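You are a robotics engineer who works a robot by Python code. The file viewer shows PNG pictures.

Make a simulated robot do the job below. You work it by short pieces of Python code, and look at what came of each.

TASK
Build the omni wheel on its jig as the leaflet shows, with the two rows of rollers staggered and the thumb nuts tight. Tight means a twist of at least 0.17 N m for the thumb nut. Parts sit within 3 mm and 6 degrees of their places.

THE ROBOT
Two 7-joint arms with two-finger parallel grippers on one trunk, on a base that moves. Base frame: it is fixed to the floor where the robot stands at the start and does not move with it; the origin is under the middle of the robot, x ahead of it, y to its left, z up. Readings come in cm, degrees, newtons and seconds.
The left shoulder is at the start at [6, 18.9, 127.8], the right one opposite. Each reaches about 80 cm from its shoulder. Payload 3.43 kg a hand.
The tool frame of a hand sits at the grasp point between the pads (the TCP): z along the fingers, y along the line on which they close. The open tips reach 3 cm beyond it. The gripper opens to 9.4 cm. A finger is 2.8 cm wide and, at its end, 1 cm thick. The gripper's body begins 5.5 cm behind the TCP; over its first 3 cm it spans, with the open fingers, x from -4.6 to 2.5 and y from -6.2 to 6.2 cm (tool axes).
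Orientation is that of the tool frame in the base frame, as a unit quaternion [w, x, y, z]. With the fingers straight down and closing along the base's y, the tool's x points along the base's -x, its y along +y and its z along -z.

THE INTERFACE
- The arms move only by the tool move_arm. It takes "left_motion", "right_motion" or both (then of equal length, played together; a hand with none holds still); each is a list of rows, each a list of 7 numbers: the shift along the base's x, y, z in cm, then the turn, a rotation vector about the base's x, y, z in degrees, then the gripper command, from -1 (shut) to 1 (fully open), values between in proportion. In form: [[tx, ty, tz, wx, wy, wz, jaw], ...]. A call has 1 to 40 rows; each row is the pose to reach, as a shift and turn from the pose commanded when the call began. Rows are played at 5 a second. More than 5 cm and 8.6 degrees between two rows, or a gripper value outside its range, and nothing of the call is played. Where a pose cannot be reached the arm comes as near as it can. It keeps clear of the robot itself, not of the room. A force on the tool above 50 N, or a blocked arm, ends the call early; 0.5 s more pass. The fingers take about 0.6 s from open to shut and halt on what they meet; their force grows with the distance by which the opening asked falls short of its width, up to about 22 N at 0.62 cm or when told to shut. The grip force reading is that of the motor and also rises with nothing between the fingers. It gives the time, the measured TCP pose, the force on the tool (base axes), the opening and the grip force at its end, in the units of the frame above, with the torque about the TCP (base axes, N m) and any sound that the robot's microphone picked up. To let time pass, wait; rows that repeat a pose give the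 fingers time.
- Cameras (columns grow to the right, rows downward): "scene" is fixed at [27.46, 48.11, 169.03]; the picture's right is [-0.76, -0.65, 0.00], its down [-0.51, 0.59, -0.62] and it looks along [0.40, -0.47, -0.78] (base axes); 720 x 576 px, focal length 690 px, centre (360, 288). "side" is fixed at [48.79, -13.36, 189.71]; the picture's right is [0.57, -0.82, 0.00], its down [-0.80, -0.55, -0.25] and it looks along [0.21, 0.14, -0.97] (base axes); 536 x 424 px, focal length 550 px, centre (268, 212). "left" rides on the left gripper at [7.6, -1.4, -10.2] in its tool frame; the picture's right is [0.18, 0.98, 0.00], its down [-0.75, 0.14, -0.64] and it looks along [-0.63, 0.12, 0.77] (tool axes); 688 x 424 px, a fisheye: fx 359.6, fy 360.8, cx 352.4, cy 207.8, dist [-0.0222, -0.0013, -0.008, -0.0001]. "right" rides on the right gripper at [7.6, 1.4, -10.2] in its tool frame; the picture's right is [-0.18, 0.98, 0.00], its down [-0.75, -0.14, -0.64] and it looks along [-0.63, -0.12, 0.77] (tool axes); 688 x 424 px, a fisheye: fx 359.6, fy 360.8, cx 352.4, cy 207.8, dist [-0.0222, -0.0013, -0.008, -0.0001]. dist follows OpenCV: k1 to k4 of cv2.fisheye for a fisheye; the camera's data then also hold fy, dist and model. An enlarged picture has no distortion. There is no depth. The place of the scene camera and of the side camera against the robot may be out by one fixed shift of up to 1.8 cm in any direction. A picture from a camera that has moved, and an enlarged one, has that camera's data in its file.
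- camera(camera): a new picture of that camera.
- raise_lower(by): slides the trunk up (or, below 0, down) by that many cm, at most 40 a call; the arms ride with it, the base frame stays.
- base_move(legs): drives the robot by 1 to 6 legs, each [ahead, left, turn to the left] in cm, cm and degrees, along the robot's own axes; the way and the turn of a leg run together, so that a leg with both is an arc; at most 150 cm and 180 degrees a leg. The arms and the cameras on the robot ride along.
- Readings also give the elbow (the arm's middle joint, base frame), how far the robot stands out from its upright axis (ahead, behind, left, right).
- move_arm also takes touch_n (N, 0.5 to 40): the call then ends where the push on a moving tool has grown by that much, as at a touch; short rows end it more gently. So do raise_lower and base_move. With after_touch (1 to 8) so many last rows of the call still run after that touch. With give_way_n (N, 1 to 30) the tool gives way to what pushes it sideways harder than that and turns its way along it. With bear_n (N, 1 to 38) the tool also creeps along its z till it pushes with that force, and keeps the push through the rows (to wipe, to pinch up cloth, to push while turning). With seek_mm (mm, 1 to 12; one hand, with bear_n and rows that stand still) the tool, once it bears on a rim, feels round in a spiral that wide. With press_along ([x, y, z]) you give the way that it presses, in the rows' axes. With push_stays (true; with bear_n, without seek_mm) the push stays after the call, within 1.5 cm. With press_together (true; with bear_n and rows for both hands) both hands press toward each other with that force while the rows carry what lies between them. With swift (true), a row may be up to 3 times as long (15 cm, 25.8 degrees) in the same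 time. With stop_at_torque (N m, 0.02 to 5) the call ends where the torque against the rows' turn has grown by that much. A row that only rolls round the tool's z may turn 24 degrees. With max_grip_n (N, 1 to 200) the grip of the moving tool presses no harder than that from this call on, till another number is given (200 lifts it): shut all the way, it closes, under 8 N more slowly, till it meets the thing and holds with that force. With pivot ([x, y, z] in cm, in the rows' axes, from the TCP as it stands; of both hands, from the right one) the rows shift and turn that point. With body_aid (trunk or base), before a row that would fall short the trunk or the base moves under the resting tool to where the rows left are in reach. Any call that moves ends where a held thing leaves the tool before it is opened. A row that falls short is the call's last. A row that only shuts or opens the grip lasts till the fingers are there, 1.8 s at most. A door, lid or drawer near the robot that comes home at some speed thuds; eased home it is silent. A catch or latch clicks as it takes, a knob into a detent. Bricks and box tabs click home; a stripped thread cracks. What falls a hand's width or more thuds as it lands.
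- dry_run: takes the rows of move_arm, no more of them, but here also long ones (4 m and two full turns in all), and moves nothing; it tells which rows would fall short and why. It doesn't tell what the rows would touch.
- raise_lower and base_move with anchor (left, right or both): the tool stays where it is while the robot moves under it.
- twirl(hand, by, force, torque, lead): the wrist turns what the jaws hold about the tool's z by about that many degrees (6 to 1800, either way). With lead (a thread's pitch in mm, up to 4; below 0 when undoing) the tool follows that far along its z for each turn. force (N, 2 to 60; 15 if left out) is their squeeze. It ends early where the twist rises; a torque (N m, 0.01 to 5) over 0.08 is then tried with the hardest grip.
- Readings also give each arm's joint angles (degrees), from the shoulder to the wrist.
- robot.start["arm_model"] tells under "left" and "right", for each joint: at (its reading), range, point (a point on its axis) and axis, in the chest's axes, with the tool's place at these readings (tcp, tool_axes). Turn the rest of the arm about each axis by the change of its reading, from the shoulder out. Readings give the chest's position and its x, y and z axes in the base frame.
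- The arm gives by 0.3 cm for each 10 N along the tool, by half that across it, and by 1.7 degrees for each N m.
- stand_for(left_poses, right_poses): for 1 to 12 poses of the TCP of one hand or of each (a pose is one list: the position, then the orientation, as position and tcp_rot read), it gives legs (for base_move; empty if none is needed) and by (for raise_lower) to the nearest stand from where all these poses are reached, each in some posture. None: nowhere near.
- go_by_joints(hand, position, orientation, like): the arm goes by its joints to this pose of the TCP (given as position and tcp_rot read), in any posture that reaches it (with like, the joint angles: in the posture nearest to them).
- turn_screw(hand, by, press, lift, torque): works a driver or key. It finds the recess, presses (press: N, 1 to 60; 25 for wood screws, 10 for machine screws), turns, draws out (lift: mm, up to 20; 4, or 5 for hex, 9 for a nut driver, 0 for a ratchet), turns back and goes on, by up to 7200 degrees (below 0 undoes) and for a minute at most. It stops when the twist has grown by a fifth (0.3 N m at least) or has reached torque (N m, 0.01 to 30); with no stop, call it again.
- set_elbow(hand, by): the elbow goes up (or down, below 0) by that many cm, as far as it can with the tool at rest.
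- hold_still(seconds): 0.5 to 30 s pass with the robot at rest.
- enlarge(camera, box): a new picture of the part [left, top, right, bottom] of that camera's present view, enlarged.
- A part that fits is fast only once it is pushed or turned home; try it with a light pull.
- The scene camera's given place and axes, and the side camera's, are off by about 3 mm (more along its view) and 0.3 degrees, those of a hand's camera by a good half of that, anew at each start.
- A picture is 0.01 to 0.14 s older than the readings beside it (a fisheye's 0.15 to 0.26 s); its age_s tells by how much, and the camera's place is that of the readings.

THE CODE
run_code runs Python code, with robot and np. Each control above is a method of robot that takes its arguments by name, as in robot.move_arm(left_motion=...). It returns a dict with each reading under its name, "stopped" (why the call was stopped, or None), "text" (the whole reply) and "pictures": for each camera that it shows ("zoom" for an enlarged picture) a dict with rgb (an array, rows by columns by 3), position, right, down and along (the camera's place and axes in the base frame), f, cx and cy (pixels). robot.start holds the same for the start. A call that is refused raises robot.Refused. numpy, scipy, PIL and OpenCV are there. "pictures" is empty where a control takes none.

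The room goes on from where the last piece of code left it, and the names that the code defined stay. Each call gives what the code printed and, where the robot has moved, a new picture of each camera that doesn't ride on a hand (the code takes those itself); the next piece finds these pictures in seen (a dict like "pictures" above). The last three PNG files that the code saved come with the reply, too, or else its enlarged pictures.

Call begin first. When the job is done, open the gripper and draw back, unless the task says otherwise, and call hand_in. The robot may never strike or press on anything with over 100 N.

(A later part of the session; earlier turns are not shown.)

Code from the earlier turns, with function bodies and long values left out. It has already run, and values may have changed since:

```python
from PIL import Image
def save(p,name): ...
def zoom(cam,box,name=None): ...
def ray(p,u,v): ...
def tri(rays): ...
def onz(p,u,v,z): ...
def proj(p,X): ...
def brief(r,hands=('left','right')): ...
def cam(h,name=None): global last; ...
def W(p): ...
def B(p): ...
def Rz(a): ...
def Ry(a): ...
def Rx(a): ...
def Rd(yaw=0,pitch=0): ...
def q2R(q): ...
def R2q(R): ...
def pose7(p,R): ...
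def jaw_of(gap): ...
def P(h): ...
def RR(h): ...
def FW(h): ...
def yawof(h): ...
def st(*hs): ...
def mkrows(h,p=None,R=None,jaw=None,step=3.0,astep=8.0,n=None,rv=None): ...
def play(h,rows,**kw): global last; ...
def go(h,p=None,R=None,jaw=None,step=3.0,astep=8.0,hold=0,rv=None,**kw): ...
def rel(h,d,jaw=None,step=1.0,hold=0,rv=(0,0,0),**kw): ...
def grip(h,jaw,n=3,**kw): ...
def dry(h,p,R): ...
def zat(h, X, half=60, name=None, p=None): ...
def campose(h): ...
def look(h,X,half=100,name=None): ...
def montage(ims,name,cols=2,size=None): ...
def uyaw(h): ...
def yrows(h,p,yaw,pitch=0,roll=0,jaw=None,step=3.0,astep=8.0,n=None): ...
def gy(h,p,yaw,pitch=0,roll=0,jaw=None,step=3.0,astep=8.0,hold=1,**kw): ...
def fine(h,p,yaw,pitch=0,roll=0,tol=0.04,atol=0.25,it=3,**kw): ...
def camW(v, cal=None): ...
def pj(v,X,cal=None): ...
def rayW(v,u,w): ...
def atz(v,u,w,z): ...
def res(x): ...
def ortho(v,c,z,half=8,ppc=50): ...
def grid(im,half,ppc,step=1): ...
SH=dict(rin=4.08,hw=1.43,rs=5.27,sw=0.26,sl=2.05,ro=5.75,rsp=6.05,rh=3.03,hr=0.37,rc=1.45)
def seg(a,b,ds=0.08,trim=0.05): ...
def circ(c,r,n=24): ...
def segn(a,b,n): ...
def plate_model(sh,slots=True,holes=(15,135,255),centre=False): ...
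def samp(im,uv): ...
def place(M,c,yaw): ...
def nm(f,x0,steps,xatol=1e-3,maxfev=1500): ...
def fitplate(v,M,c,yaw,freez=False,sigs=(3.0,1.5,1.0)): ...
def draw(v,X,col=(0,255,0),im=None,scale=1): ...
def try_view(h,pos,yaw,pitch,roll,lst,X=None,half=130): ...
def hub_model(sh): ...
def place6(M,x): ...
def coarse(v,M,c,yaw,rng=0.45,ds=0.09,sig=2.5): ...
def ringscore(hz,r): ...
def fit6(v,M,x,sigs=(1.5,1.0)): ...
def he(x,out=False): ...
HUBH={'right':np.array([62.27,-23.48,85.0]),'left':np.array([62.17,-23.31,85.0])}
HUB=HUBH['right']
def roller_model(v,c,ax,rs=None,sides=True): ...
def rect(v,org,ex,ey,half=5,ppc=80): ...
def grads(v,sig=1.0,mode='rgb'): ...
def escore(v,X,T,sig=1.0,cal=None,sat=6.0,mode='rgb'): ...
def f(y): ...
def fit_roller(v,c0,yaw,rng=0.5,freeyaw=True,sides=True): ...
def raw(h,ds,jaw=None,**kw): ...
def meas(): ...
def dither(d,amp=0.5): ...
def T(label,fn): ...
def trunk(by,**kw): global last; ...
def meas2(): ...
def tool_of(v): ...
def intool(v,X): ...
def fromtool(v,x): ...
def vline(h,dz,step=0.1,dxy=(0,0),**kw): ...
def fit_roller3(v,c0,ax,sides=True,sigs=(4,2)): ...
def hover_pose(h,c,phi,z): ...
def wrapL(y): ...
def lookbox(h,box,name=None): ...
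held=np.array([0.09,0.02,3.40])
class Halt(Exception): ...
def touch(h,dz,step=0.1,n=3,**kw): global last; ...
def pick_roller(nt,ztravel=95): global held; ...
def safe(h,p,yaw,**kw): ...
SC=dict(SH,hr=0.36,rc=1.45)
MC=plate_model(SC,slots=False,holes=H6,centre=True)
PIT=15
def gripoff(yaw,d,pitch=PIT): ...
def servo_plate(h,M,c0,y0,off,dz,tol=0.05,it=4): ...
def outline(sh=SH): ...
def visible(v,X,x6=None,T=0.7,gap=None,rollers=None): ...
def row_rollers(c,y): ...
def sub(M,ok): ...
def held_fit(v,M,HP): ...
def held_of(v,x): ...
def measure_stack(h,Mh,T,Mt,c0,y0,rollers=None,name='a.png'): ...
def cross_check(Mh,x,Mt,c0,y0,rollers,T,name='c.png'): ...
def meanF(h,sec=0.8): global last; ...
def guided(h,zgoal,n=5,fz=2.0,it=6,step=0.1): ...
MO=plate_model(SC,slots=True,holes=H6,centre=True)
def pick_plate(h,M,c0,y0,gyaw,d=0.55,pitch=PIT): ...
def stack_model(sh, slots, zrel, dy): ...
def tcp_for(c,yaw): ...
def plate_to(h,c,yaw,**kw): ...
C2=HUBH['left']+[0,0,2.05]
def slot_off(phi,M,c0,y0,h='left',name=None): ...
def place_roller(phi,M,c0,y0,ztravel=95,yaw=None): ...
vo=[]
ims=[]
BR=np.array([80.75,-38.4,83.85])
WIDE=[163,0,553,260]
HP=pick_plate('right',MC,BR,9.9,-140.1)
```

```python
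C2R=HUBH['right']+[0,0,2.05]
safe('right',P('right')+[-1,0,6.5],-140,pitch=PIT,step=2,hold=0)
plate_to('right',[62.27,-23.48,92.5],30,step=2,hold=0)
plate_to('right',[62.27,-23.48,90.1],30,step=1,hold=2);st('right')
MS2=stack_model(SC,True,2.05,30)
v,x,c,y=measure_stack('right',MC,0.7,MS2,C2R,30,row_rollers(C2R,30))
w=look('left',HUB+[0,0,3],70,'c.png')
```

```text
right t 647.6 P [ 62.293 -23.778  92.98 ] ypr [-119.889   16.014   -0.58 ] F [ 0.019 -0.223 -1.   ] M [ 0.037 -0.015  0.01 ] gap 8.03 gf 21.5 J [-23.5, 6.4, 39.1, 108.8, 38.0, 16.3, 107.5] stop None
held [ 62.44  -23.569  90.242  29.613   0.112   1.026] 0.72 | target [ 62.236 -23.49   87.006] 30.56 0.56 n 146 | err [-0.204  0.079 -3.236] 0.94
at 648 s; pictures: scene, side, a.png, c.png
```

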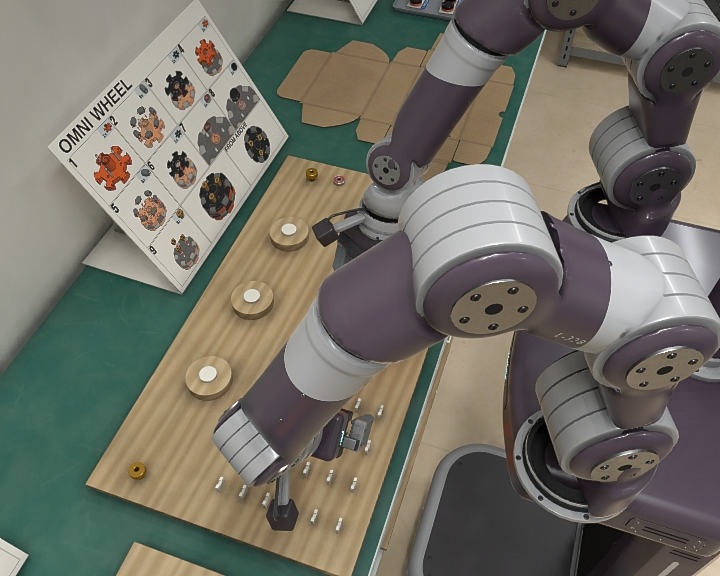

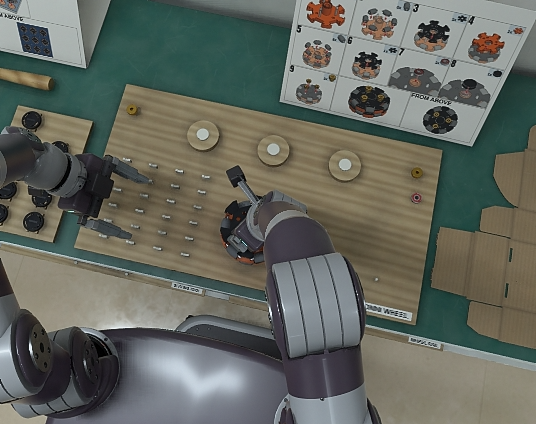

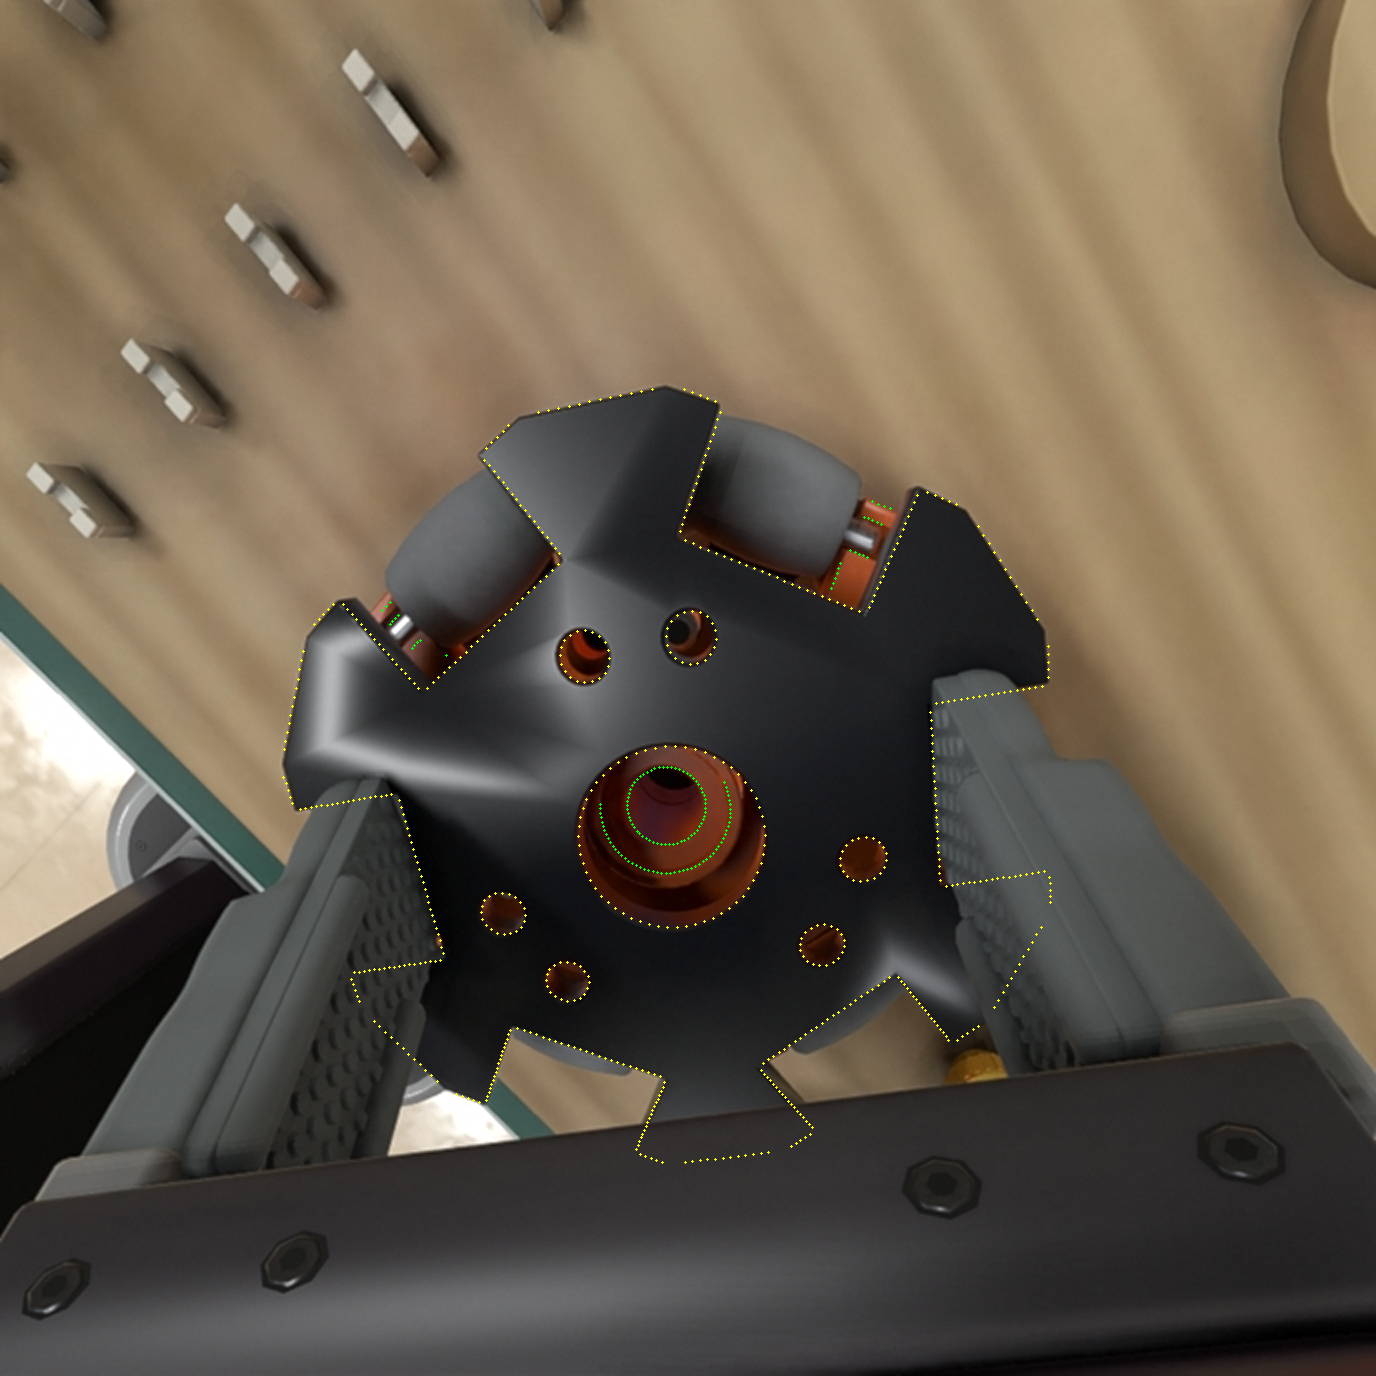

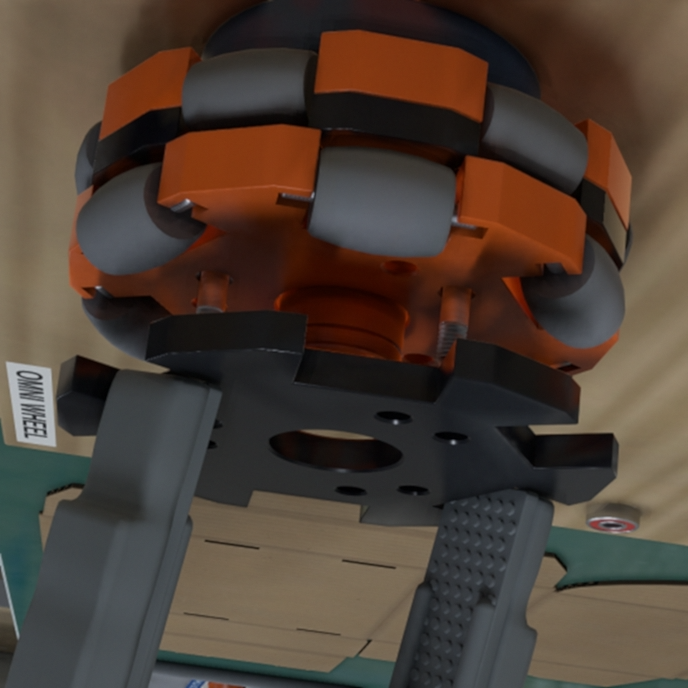

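```python
e=c-x[:3]
rv=-Rz(30)@np.array([0.5,0,0])+[0,0,0.5]
d=np.array([e[0],e[1],-0.5])-np.cross(np.radians(rv),x[:3]-tool_of(v)[0])
raw('right',[list(d)+list(rv)]*3)
v,x,c,y=measure_stack('right',MC,0.7,MS2,C2R,30,row_rollers(C2R,30),name=None);save(v,'b.png')
e=c-x[:3]
if np.linalg.norm(e[:2])>0.04: raw('right',[[e[0],e[1],0]]*3)
hit=touch('right',-1.1,0.08,n=4);print(hit);st('right')
v=lookbox('right',WIDE,'a.png');x,s=held_fit(v,MC,HP);print(x,s,held_of(v,x)[0])
w=look('left',HUB+[0,0,2],70,'c.png')
```

```text
held [ 62.204 -23.555  89.73   30.043  -0.189   0.574] 0.7 | target [ 62.182 -23.507  87.252] 29.79 0.57 n 165 | err [-0.021  0.049 -2.478] -0.26
False
right t 652.5 P [ 62.018 -23.55   91.26 ] ypr [-119.493   15.645   -0.088] F [ 1.042 -1.168 -1.2  ] M [-0.004 -0.009 -0.01 ] gap 8.03 gf 22.5 J [-24.3, 6.9, 43.0, 106.6, 41.4, 14.2, 104.1] stop None
[ 62.12  -23.441  88.652  30.408   0.983  -0.368] 0.6939247337044853 [-0.352 -0.066  2.699]
at 653 s; pictures: scene, side, b.png, a.png, c.png
```

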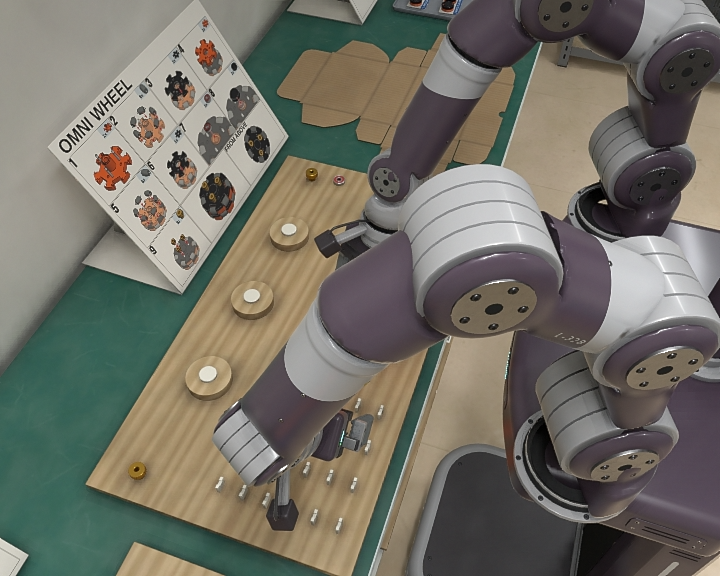

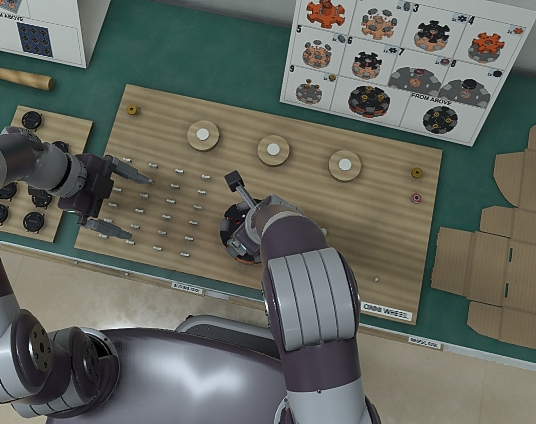

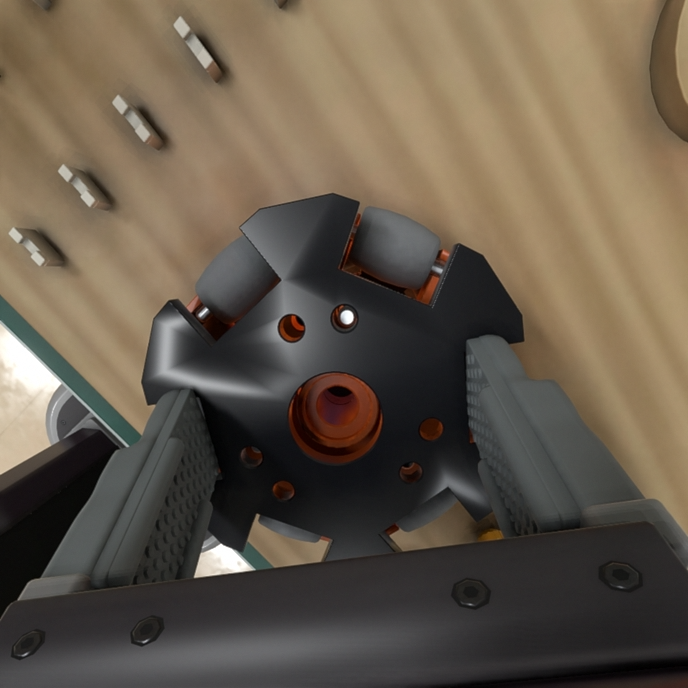

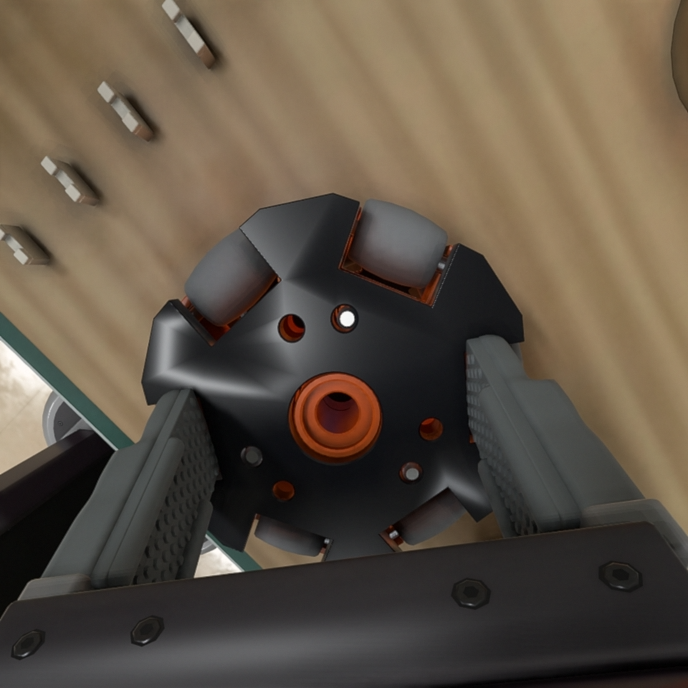

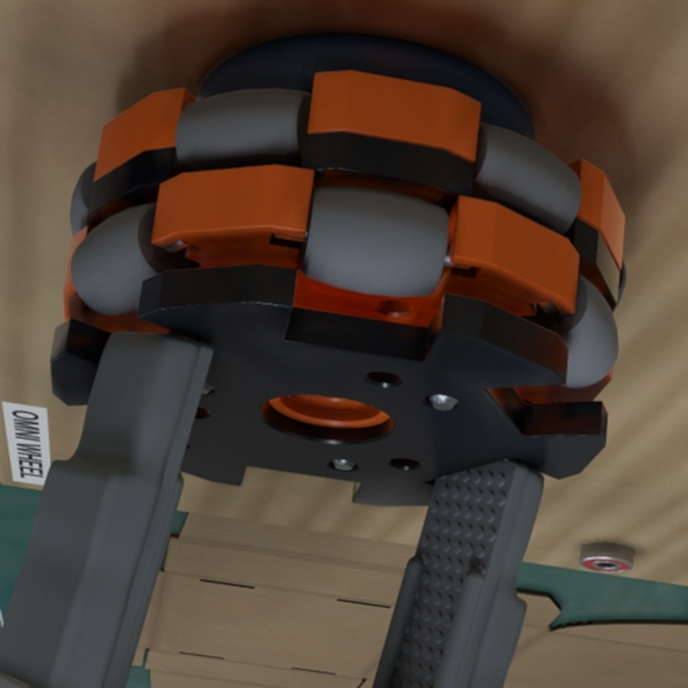

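```python
guided('right',90.5)
v=lookbox('right',WIDE,'b.png');x,s=held_fit(v,MC,HP);print(x,s,held_of(v,x)[0])
C3R=HUBH['right']+[0,0,2.75]
if x[2]<88.4:
    raw('right',[[0,0,0.04]])
    grip('right',jaw_of(8.7),n=4)
    raw('right',[[0,0,z] for z in (0.3,0.6,1,2,3,4,5,5,5)])
    v=lookbox('right',WIDE)
    c,y,s=fitplate(v,MC,coarse(v,MC,C3R,30,0.27),30,True);x,s=fit6(v,MC,np.r_[c,y,0,0]);print(x,s)
    Image.fromarray(draw(v,place6(MC,x)[0])).save('a.png')
w=look('left',HUB+[0,0,1.5],60,'c.png')
```

```text
z 91.3 F [ 0.404 -0.311 -0.64 ]
  z 91.02 F [ 0.114 -0.659  0.06 ]
  end z 91.02 F [ 0.449 -0.846 -0.01 ]
[ 62.046 -23.424  88.361  30.376   0.758  -0.343] 0.7306282887889903 [-0.331 -0.048  2.649]
[ 62.236 -23.501  87.899  29.683  -1.037   1.272] 0.6560719113611713
at 661 s; pictures: scene, side, b.png, a.png, c.png
```

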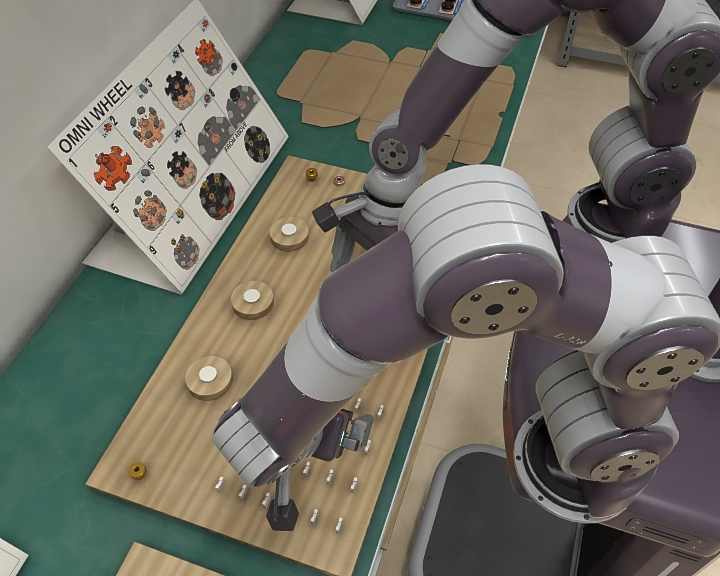

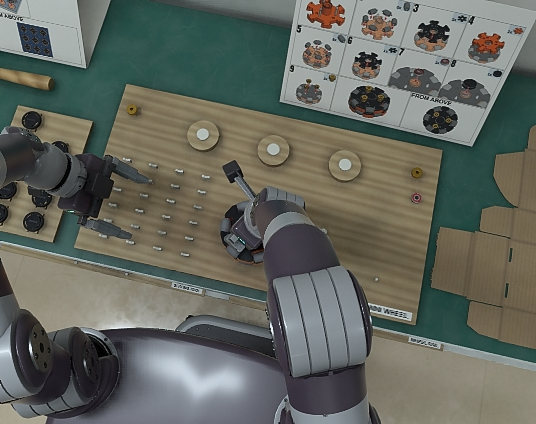

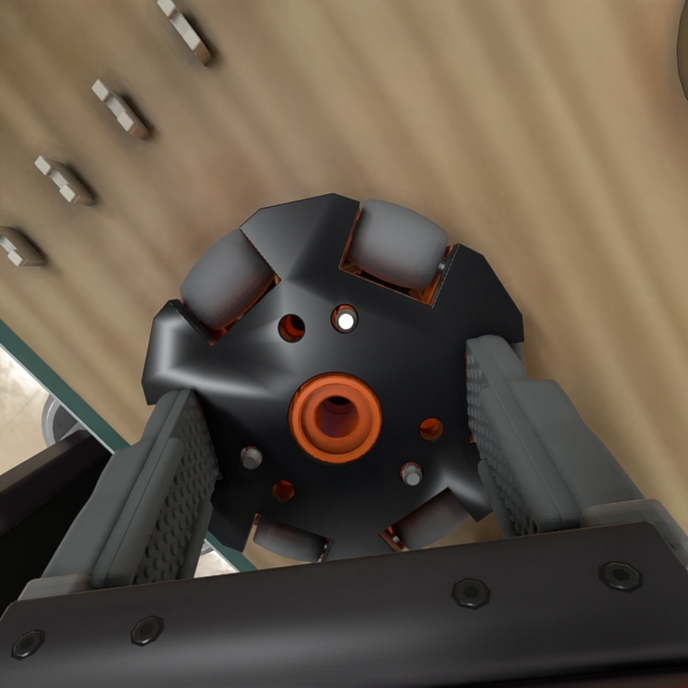

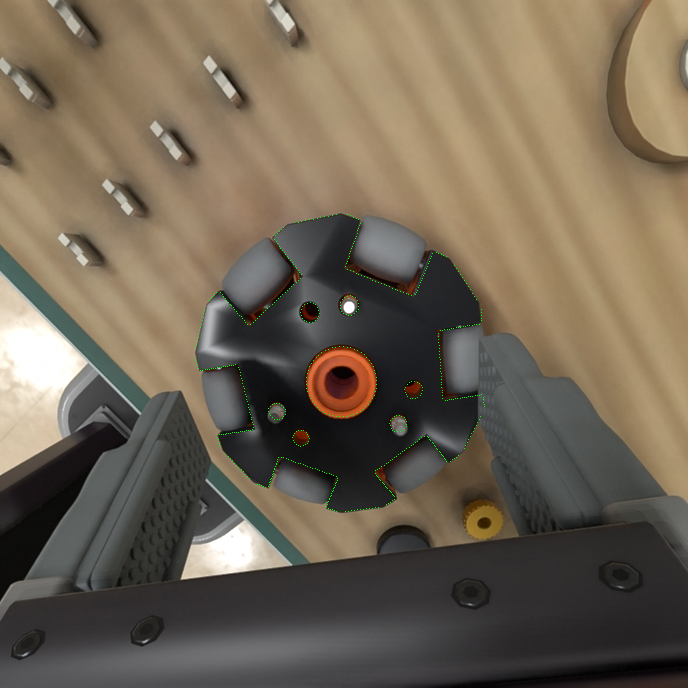

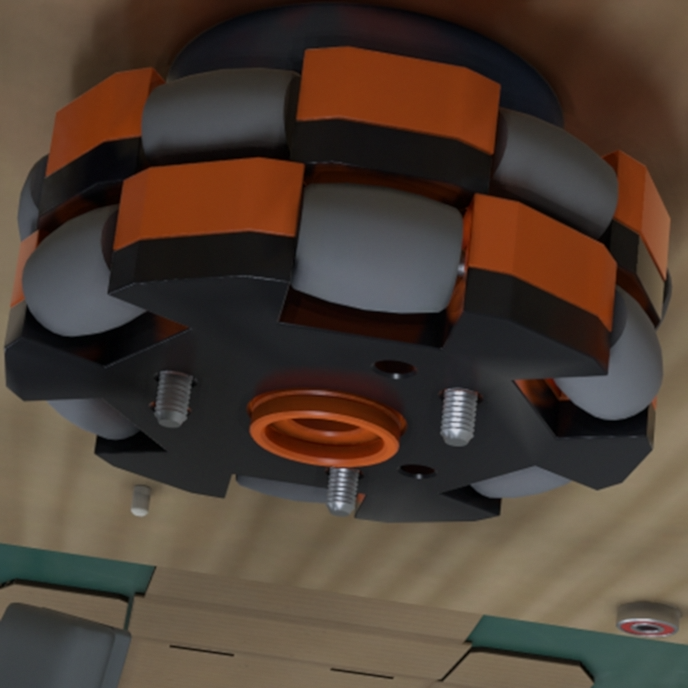

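```python
safe('right',[62,-36,98],-60,hold=0)
safe('right',[62,-42,97],60,hold=0)
safe('right',[62,-38,96],90,pitch=-30,hold=2)
w=look('right',HUB+[0,0,1.5],70,'c.png')
CAP0=np.array([57.6,-34.9,82.3]);NM=np.array([62.9,-35.5,83.2]);BE=np.array([77.3,-53.9,82.2]);NR=np.array([82.45,-53.1,83.2])
vc=[];vn=[];vbe=[];vnr=[]
for pos,yaw,pitch in (([60,-41,92],90,-20),([60,-36,92],90,10),([57,-35.5,92],0,0)):
    safe('right',pos,yaw,pitch=pitch,hold=2);vc.append(look('right',CAP0,57));vn.append(look('right',NM,57))
montage([v['rgb'] for v in vc+vn],'a.png',3,480)
safe('right',[68,-50,95],0,hold=0)
for pos,yaw,pitch in (([73,-53.5,91],0,-20),([80,-53.5,91],0,0),([79,-53,91],-90,0)):
    safe('right',pos,yaw,pitch=pitch,hold=2);vbe.append(look('right',BE,57));vnr.append(look('right',NR,57))
montage([v['rgb'] for v in vbe+vnr],'b.png',3,480)
```

```text
at 681 s; pictures: scene, side, c.png, a.png, b.png
```

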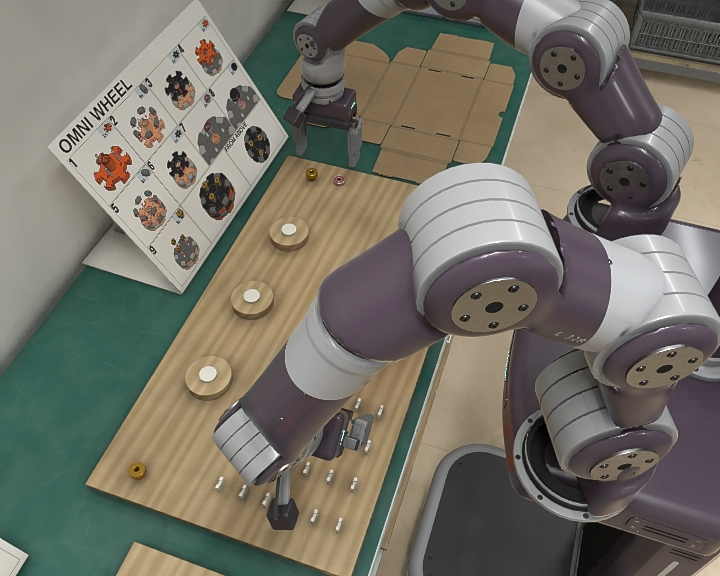

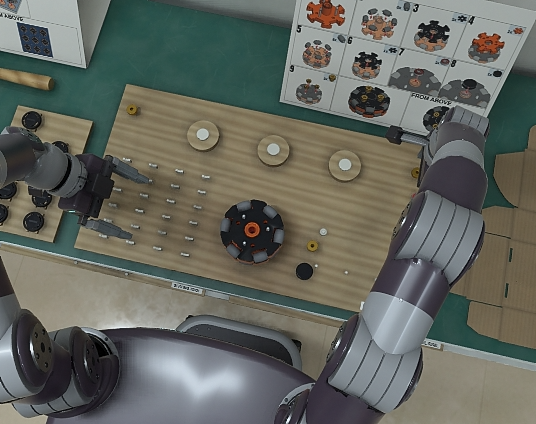

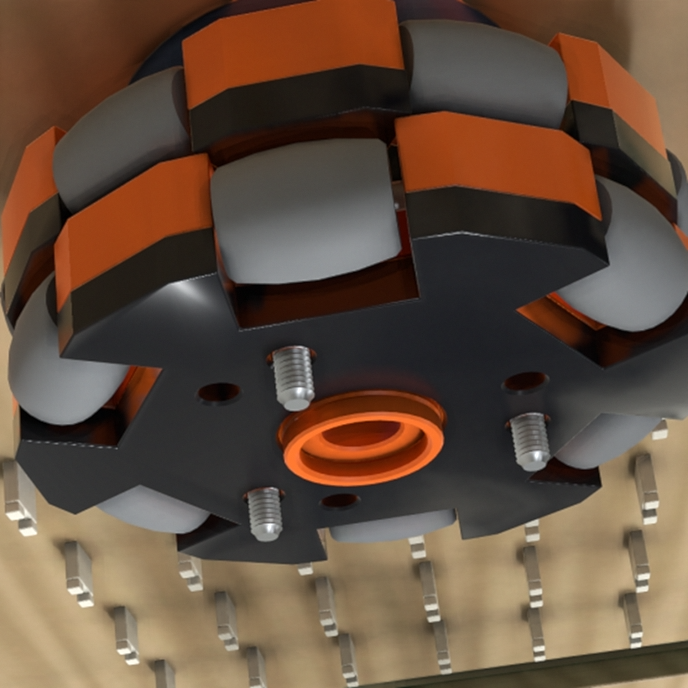

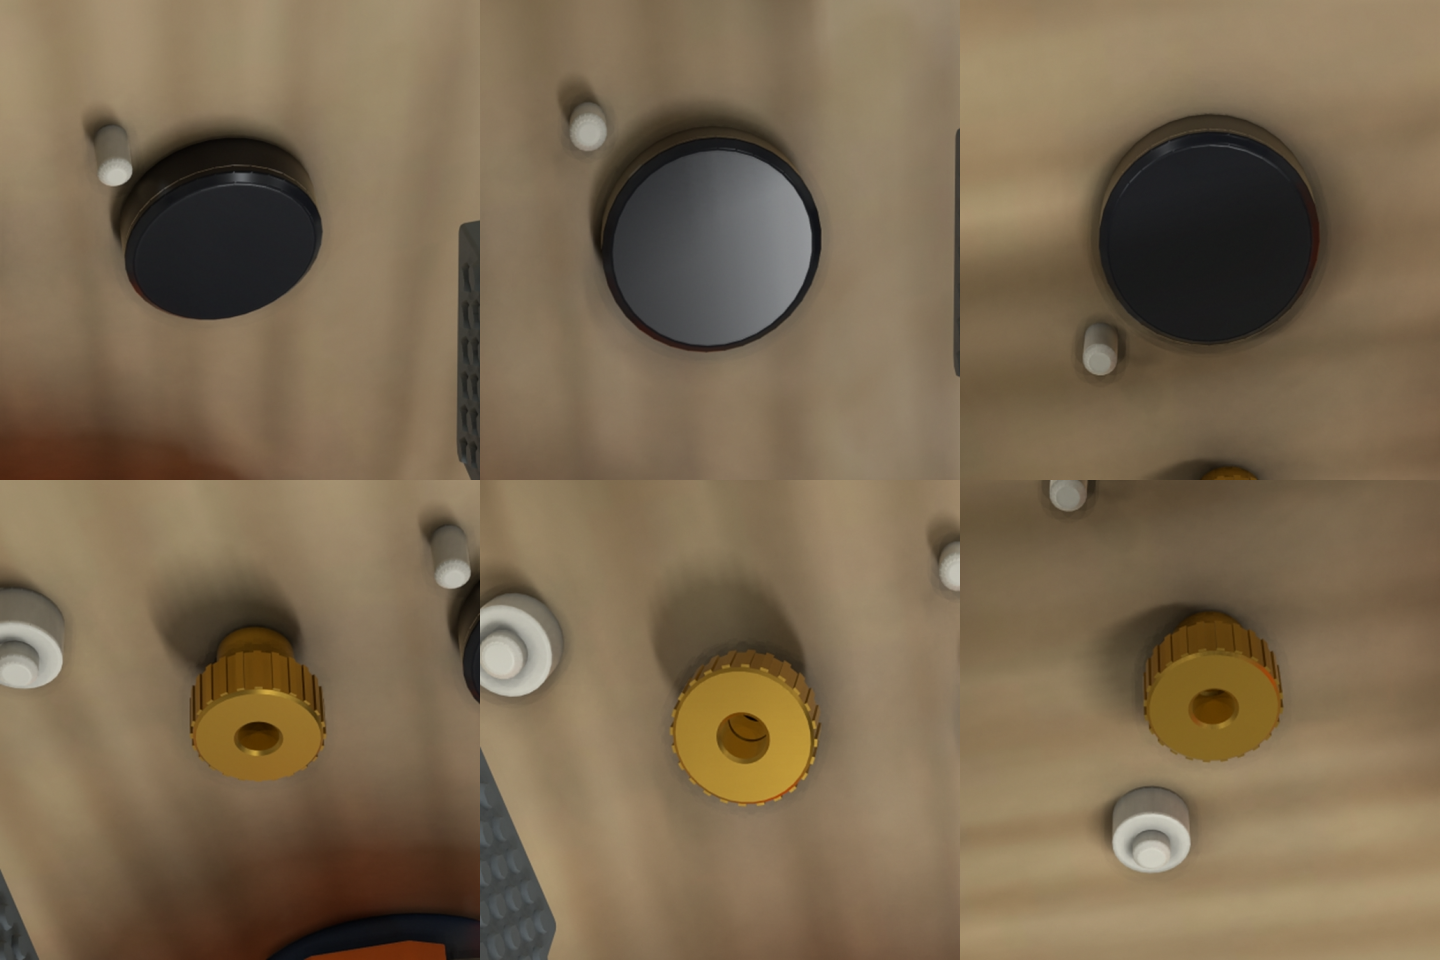

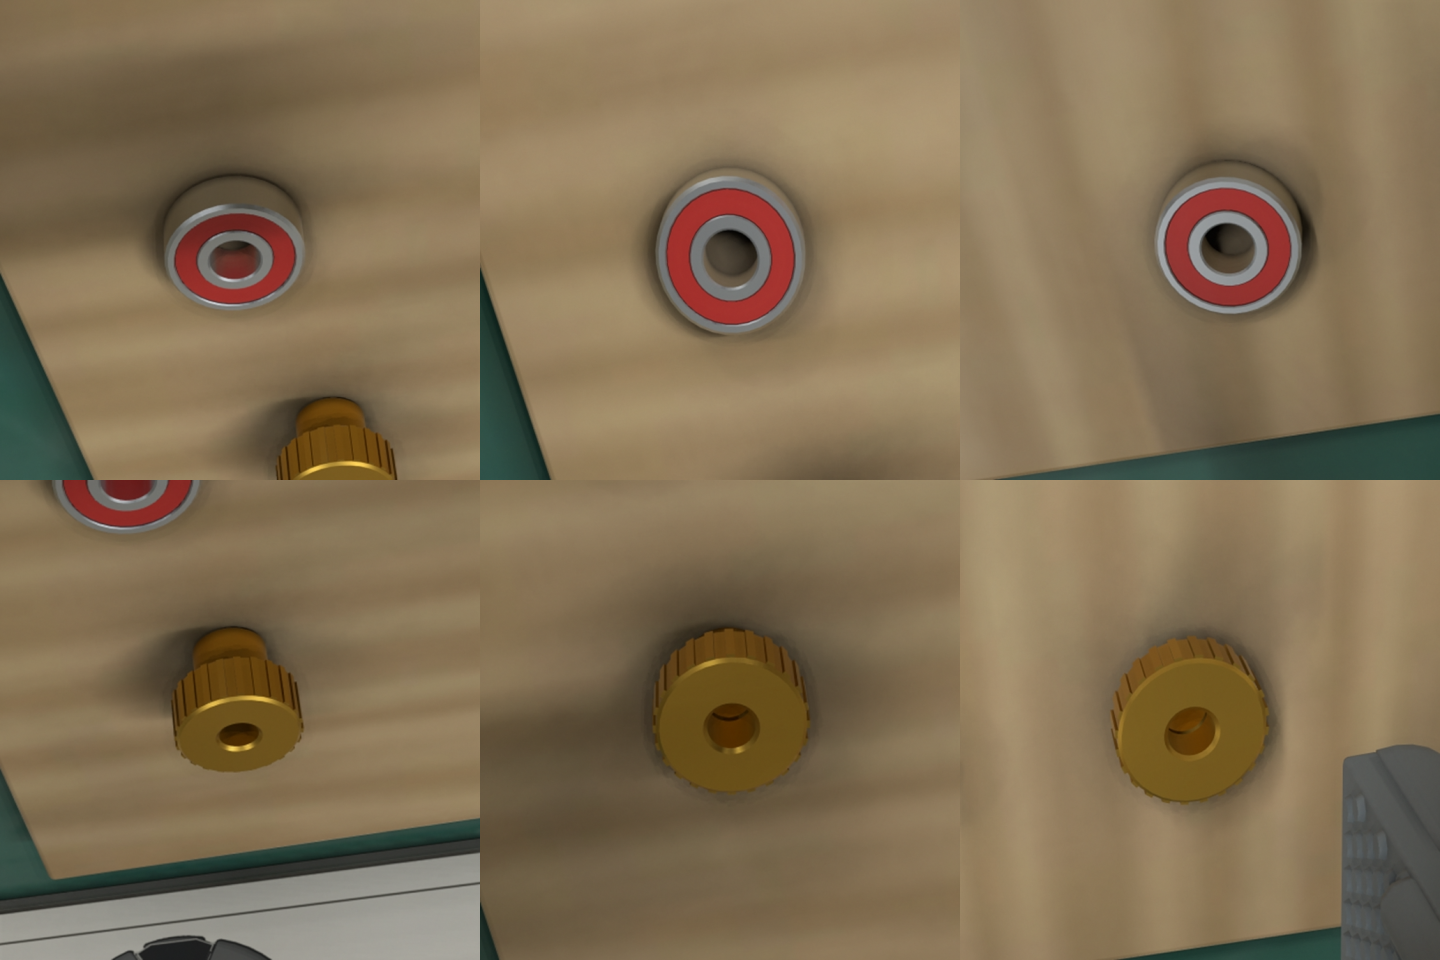

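```python
k=688/480
def rings(spec,n=60):
    Ps=[];Ts=[]
    for r,z in spec:
        p,t=circ([0,0,z],r,n);Ps.append(p);Ts.append(t)
    return np.vstack(Ps),np.vstack(Ts)
def radial_profile(vs,c,rmax,z=0):
    rs=np.arange(0.2,rmax,0.01);out=[]
    for v in vs:
        out.append([escore(v,*place(rings([(r,z)]),c[len(out)],0),1.5,sat=15) for r in rs])
    m=np.mean(out,0);pk=[(round(rs[i],2),round(m[i],2)) for i in range(1,len(rs)-1) if m[i]>=m[i-1] and m[i]>=m[i+1] and m[i]>0.12]
    return pk
INFO={}
for name,vs,uv in (('bear',vbe,[(235,257),(251,257),(268,247)]),('NR',vnr,[(240,257),(252,247),(232,253)]),('cap',vc,[(225,250),(232,248),(249,243)]),('NM',vn,[(258,258),(263,257),(254,228)])):
    X,e=tri([rayW(v,u*k,w*k) for v,(u,w) in zip(vs,uv)]);cs=[atz(v,u*k,w*k,X[2]) for v,(u,w) in zip(vs,uv)]
    print(name,X,np.array(e),radial_profile(vs,cs,2.0));INFO[name]=(X,cs)
# side profiles: rectify onto the vertical plane through the axis
ims=[]
for name,v in (('bear',vbe[0]),('NR',vnr[0]),('cap',vc[0])):
    c=INFO[name][1][0];im=v['rgb'].copy()
    spec={'bear':[(1.1,0),(1.1,-0.7)],'NR':[(1.0,0),(1.0,-0.9),(0.6,-1.7)],'cap':[(1.6,-0.1),(1.6,-0.9)]}[name]
    ims.append(draw(v,place(rings(spec,120),c,0)[0]))
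montage(ims,'a.png',2)
```

```text
bear [ 77.41  -54.176  82.31 ] [0.079 0.038 0.114] [(np.float64(0.4), np.float64(0.5)), (np.float64(0.59), np.float64(0.51)), (np.float64(0.93), np.float64(0.53)), (np.float64(1.08), np.float64(0.45)), (np.float64(1.16), np.float64(0.15)), (np.float64(1.26), np.float64(0.16))]
NR [ 82.312 -53.253  83.613] [0.089 0.044 0.109] [(np.float64(0.34), np.float64(0.28)), (np.float64(0.39), np.float64(0.38)), (np.float64(1.0), np.float64(0.27)), (np.float64(1.05), np.float64(0.31))]
cap [ 57.706 -34.894  82.197] [0.073 0.025 0.086] [(np.float64(1.54), np.float64(0.18)), (np.float64(1.58), np.float64(0.21)), (np.float64(1.7), np.float64(0.5)), (np.float64(1.84), np.float64(0.15)), (np.float64(1.87), np.float64(0.15)), (np.float64(1.92), np.float64(0.13))]
NM [ 62.858 -35.377  83.271] [0.074 0.013 0.082] [(np.float64(0.34), np.float64(0.31)), (np.float64(0.4), np.float64(0.48)), (np.float64(1.01), np.float64(0.38)), (np.float64(1.07), np.float64(0.33))]
at 681 s; pictures: a.png
```

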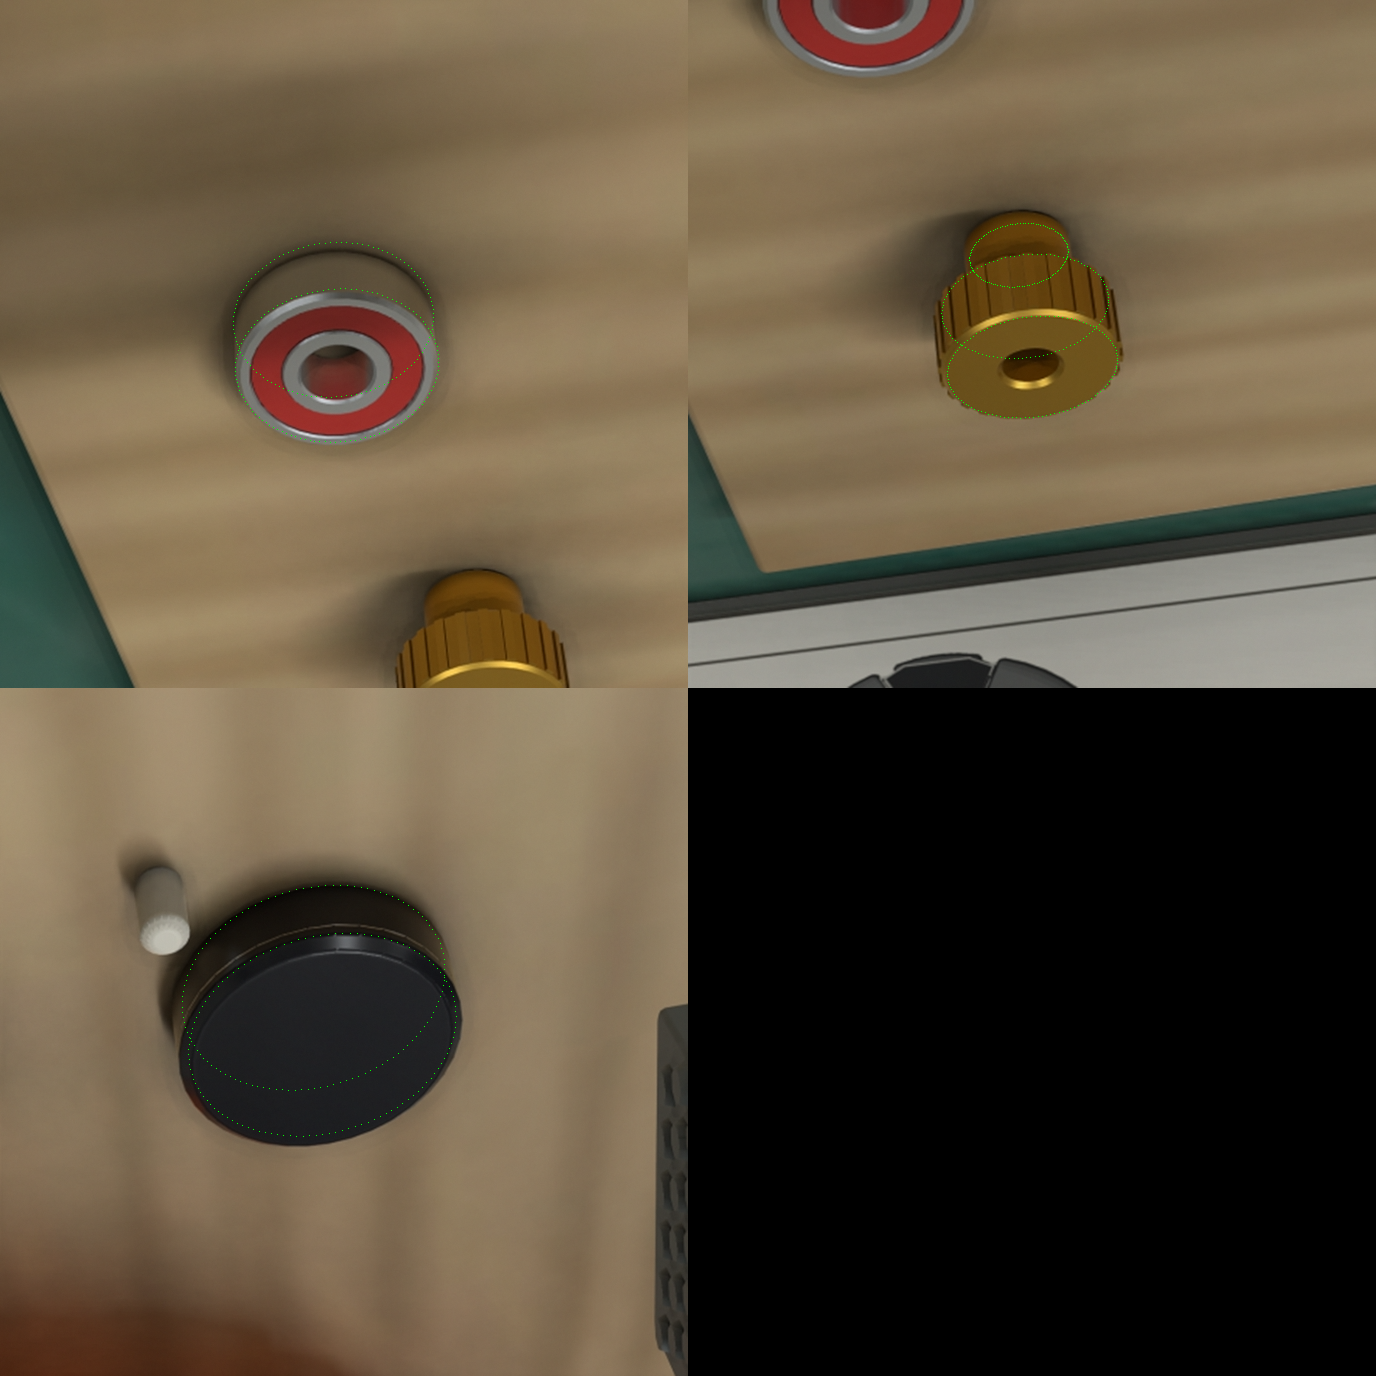

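```python
def hubtop_model(ring=True):
    Ps=[];Ts=[]
    for a in (45,165,285):
        p,t=circ(Rz(a)@np.array([3.0,0,SH['sz']-SH['hz']]),SH['sr'],40);Ps.append(p);Ts.append(t)
    if ring:
        p,t=circ([0,0,0],SH['hri'],90);Ps.append(p);Ts.append(t)
        p,t=circ([0,0,-0.33],0.70,60);Ps.append(p);Ts.append(t)
    return np.vstack(Ps),np.vstack(Ts)
MT=hubtop_model()
POST=HUBH['right']+[0,0,SH['hz']]
safe('right',[70,-48,96],-15,hold=0)
safe('right',[62.3,-23.5,96],-15,hold=0)
safe('right',[62.3,-23.5,93.5],-15,hold=2)
v=look('right',POST,120)
c1,y1,s1=fitplate(v,MC,coarse(v,MC,C3R,30,0.27),30,True);print('cover',c1,y1,s1)
c2,y2,s2=fitplate(v,MT,coarse(v,MT,POST,0,0.27),0,True);print('post',c2,y2,s2)
print(radial_profile([v],[c2],1.8),radial_profile([v],[c2],1.2,-0.33))
im=draw(v,place(MT,c2,y2)[0],scale=2);Image.fromarray(im).save('a.png')
w=look('right',POST,57,'b.png')
vref=v
```

```text
cover [ 62.271 -23.388  87.895] 30.116103224759538 0.6268117004524612
post [ 62.256 -23.418  88.278] -0.04842134518993388 0.7358964160334762
[(np.float64(0.55), np.float64(0.26)), (np.float64(0.82), np.float64(0.33)), (np.float64(1.0), np.float64(0.31)), (np.float64(1.14), np.float64(0.54)), (np.float64(1.4), np.float64(0.67)), (np.float64(1.45), np.float64(0.58))] [(np.float64(0.7), np.float64(0.56)), (np.float64(1.05), np.float64(0.34))]
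at 687 s; pictures: scene, side, a.png, b.png
```

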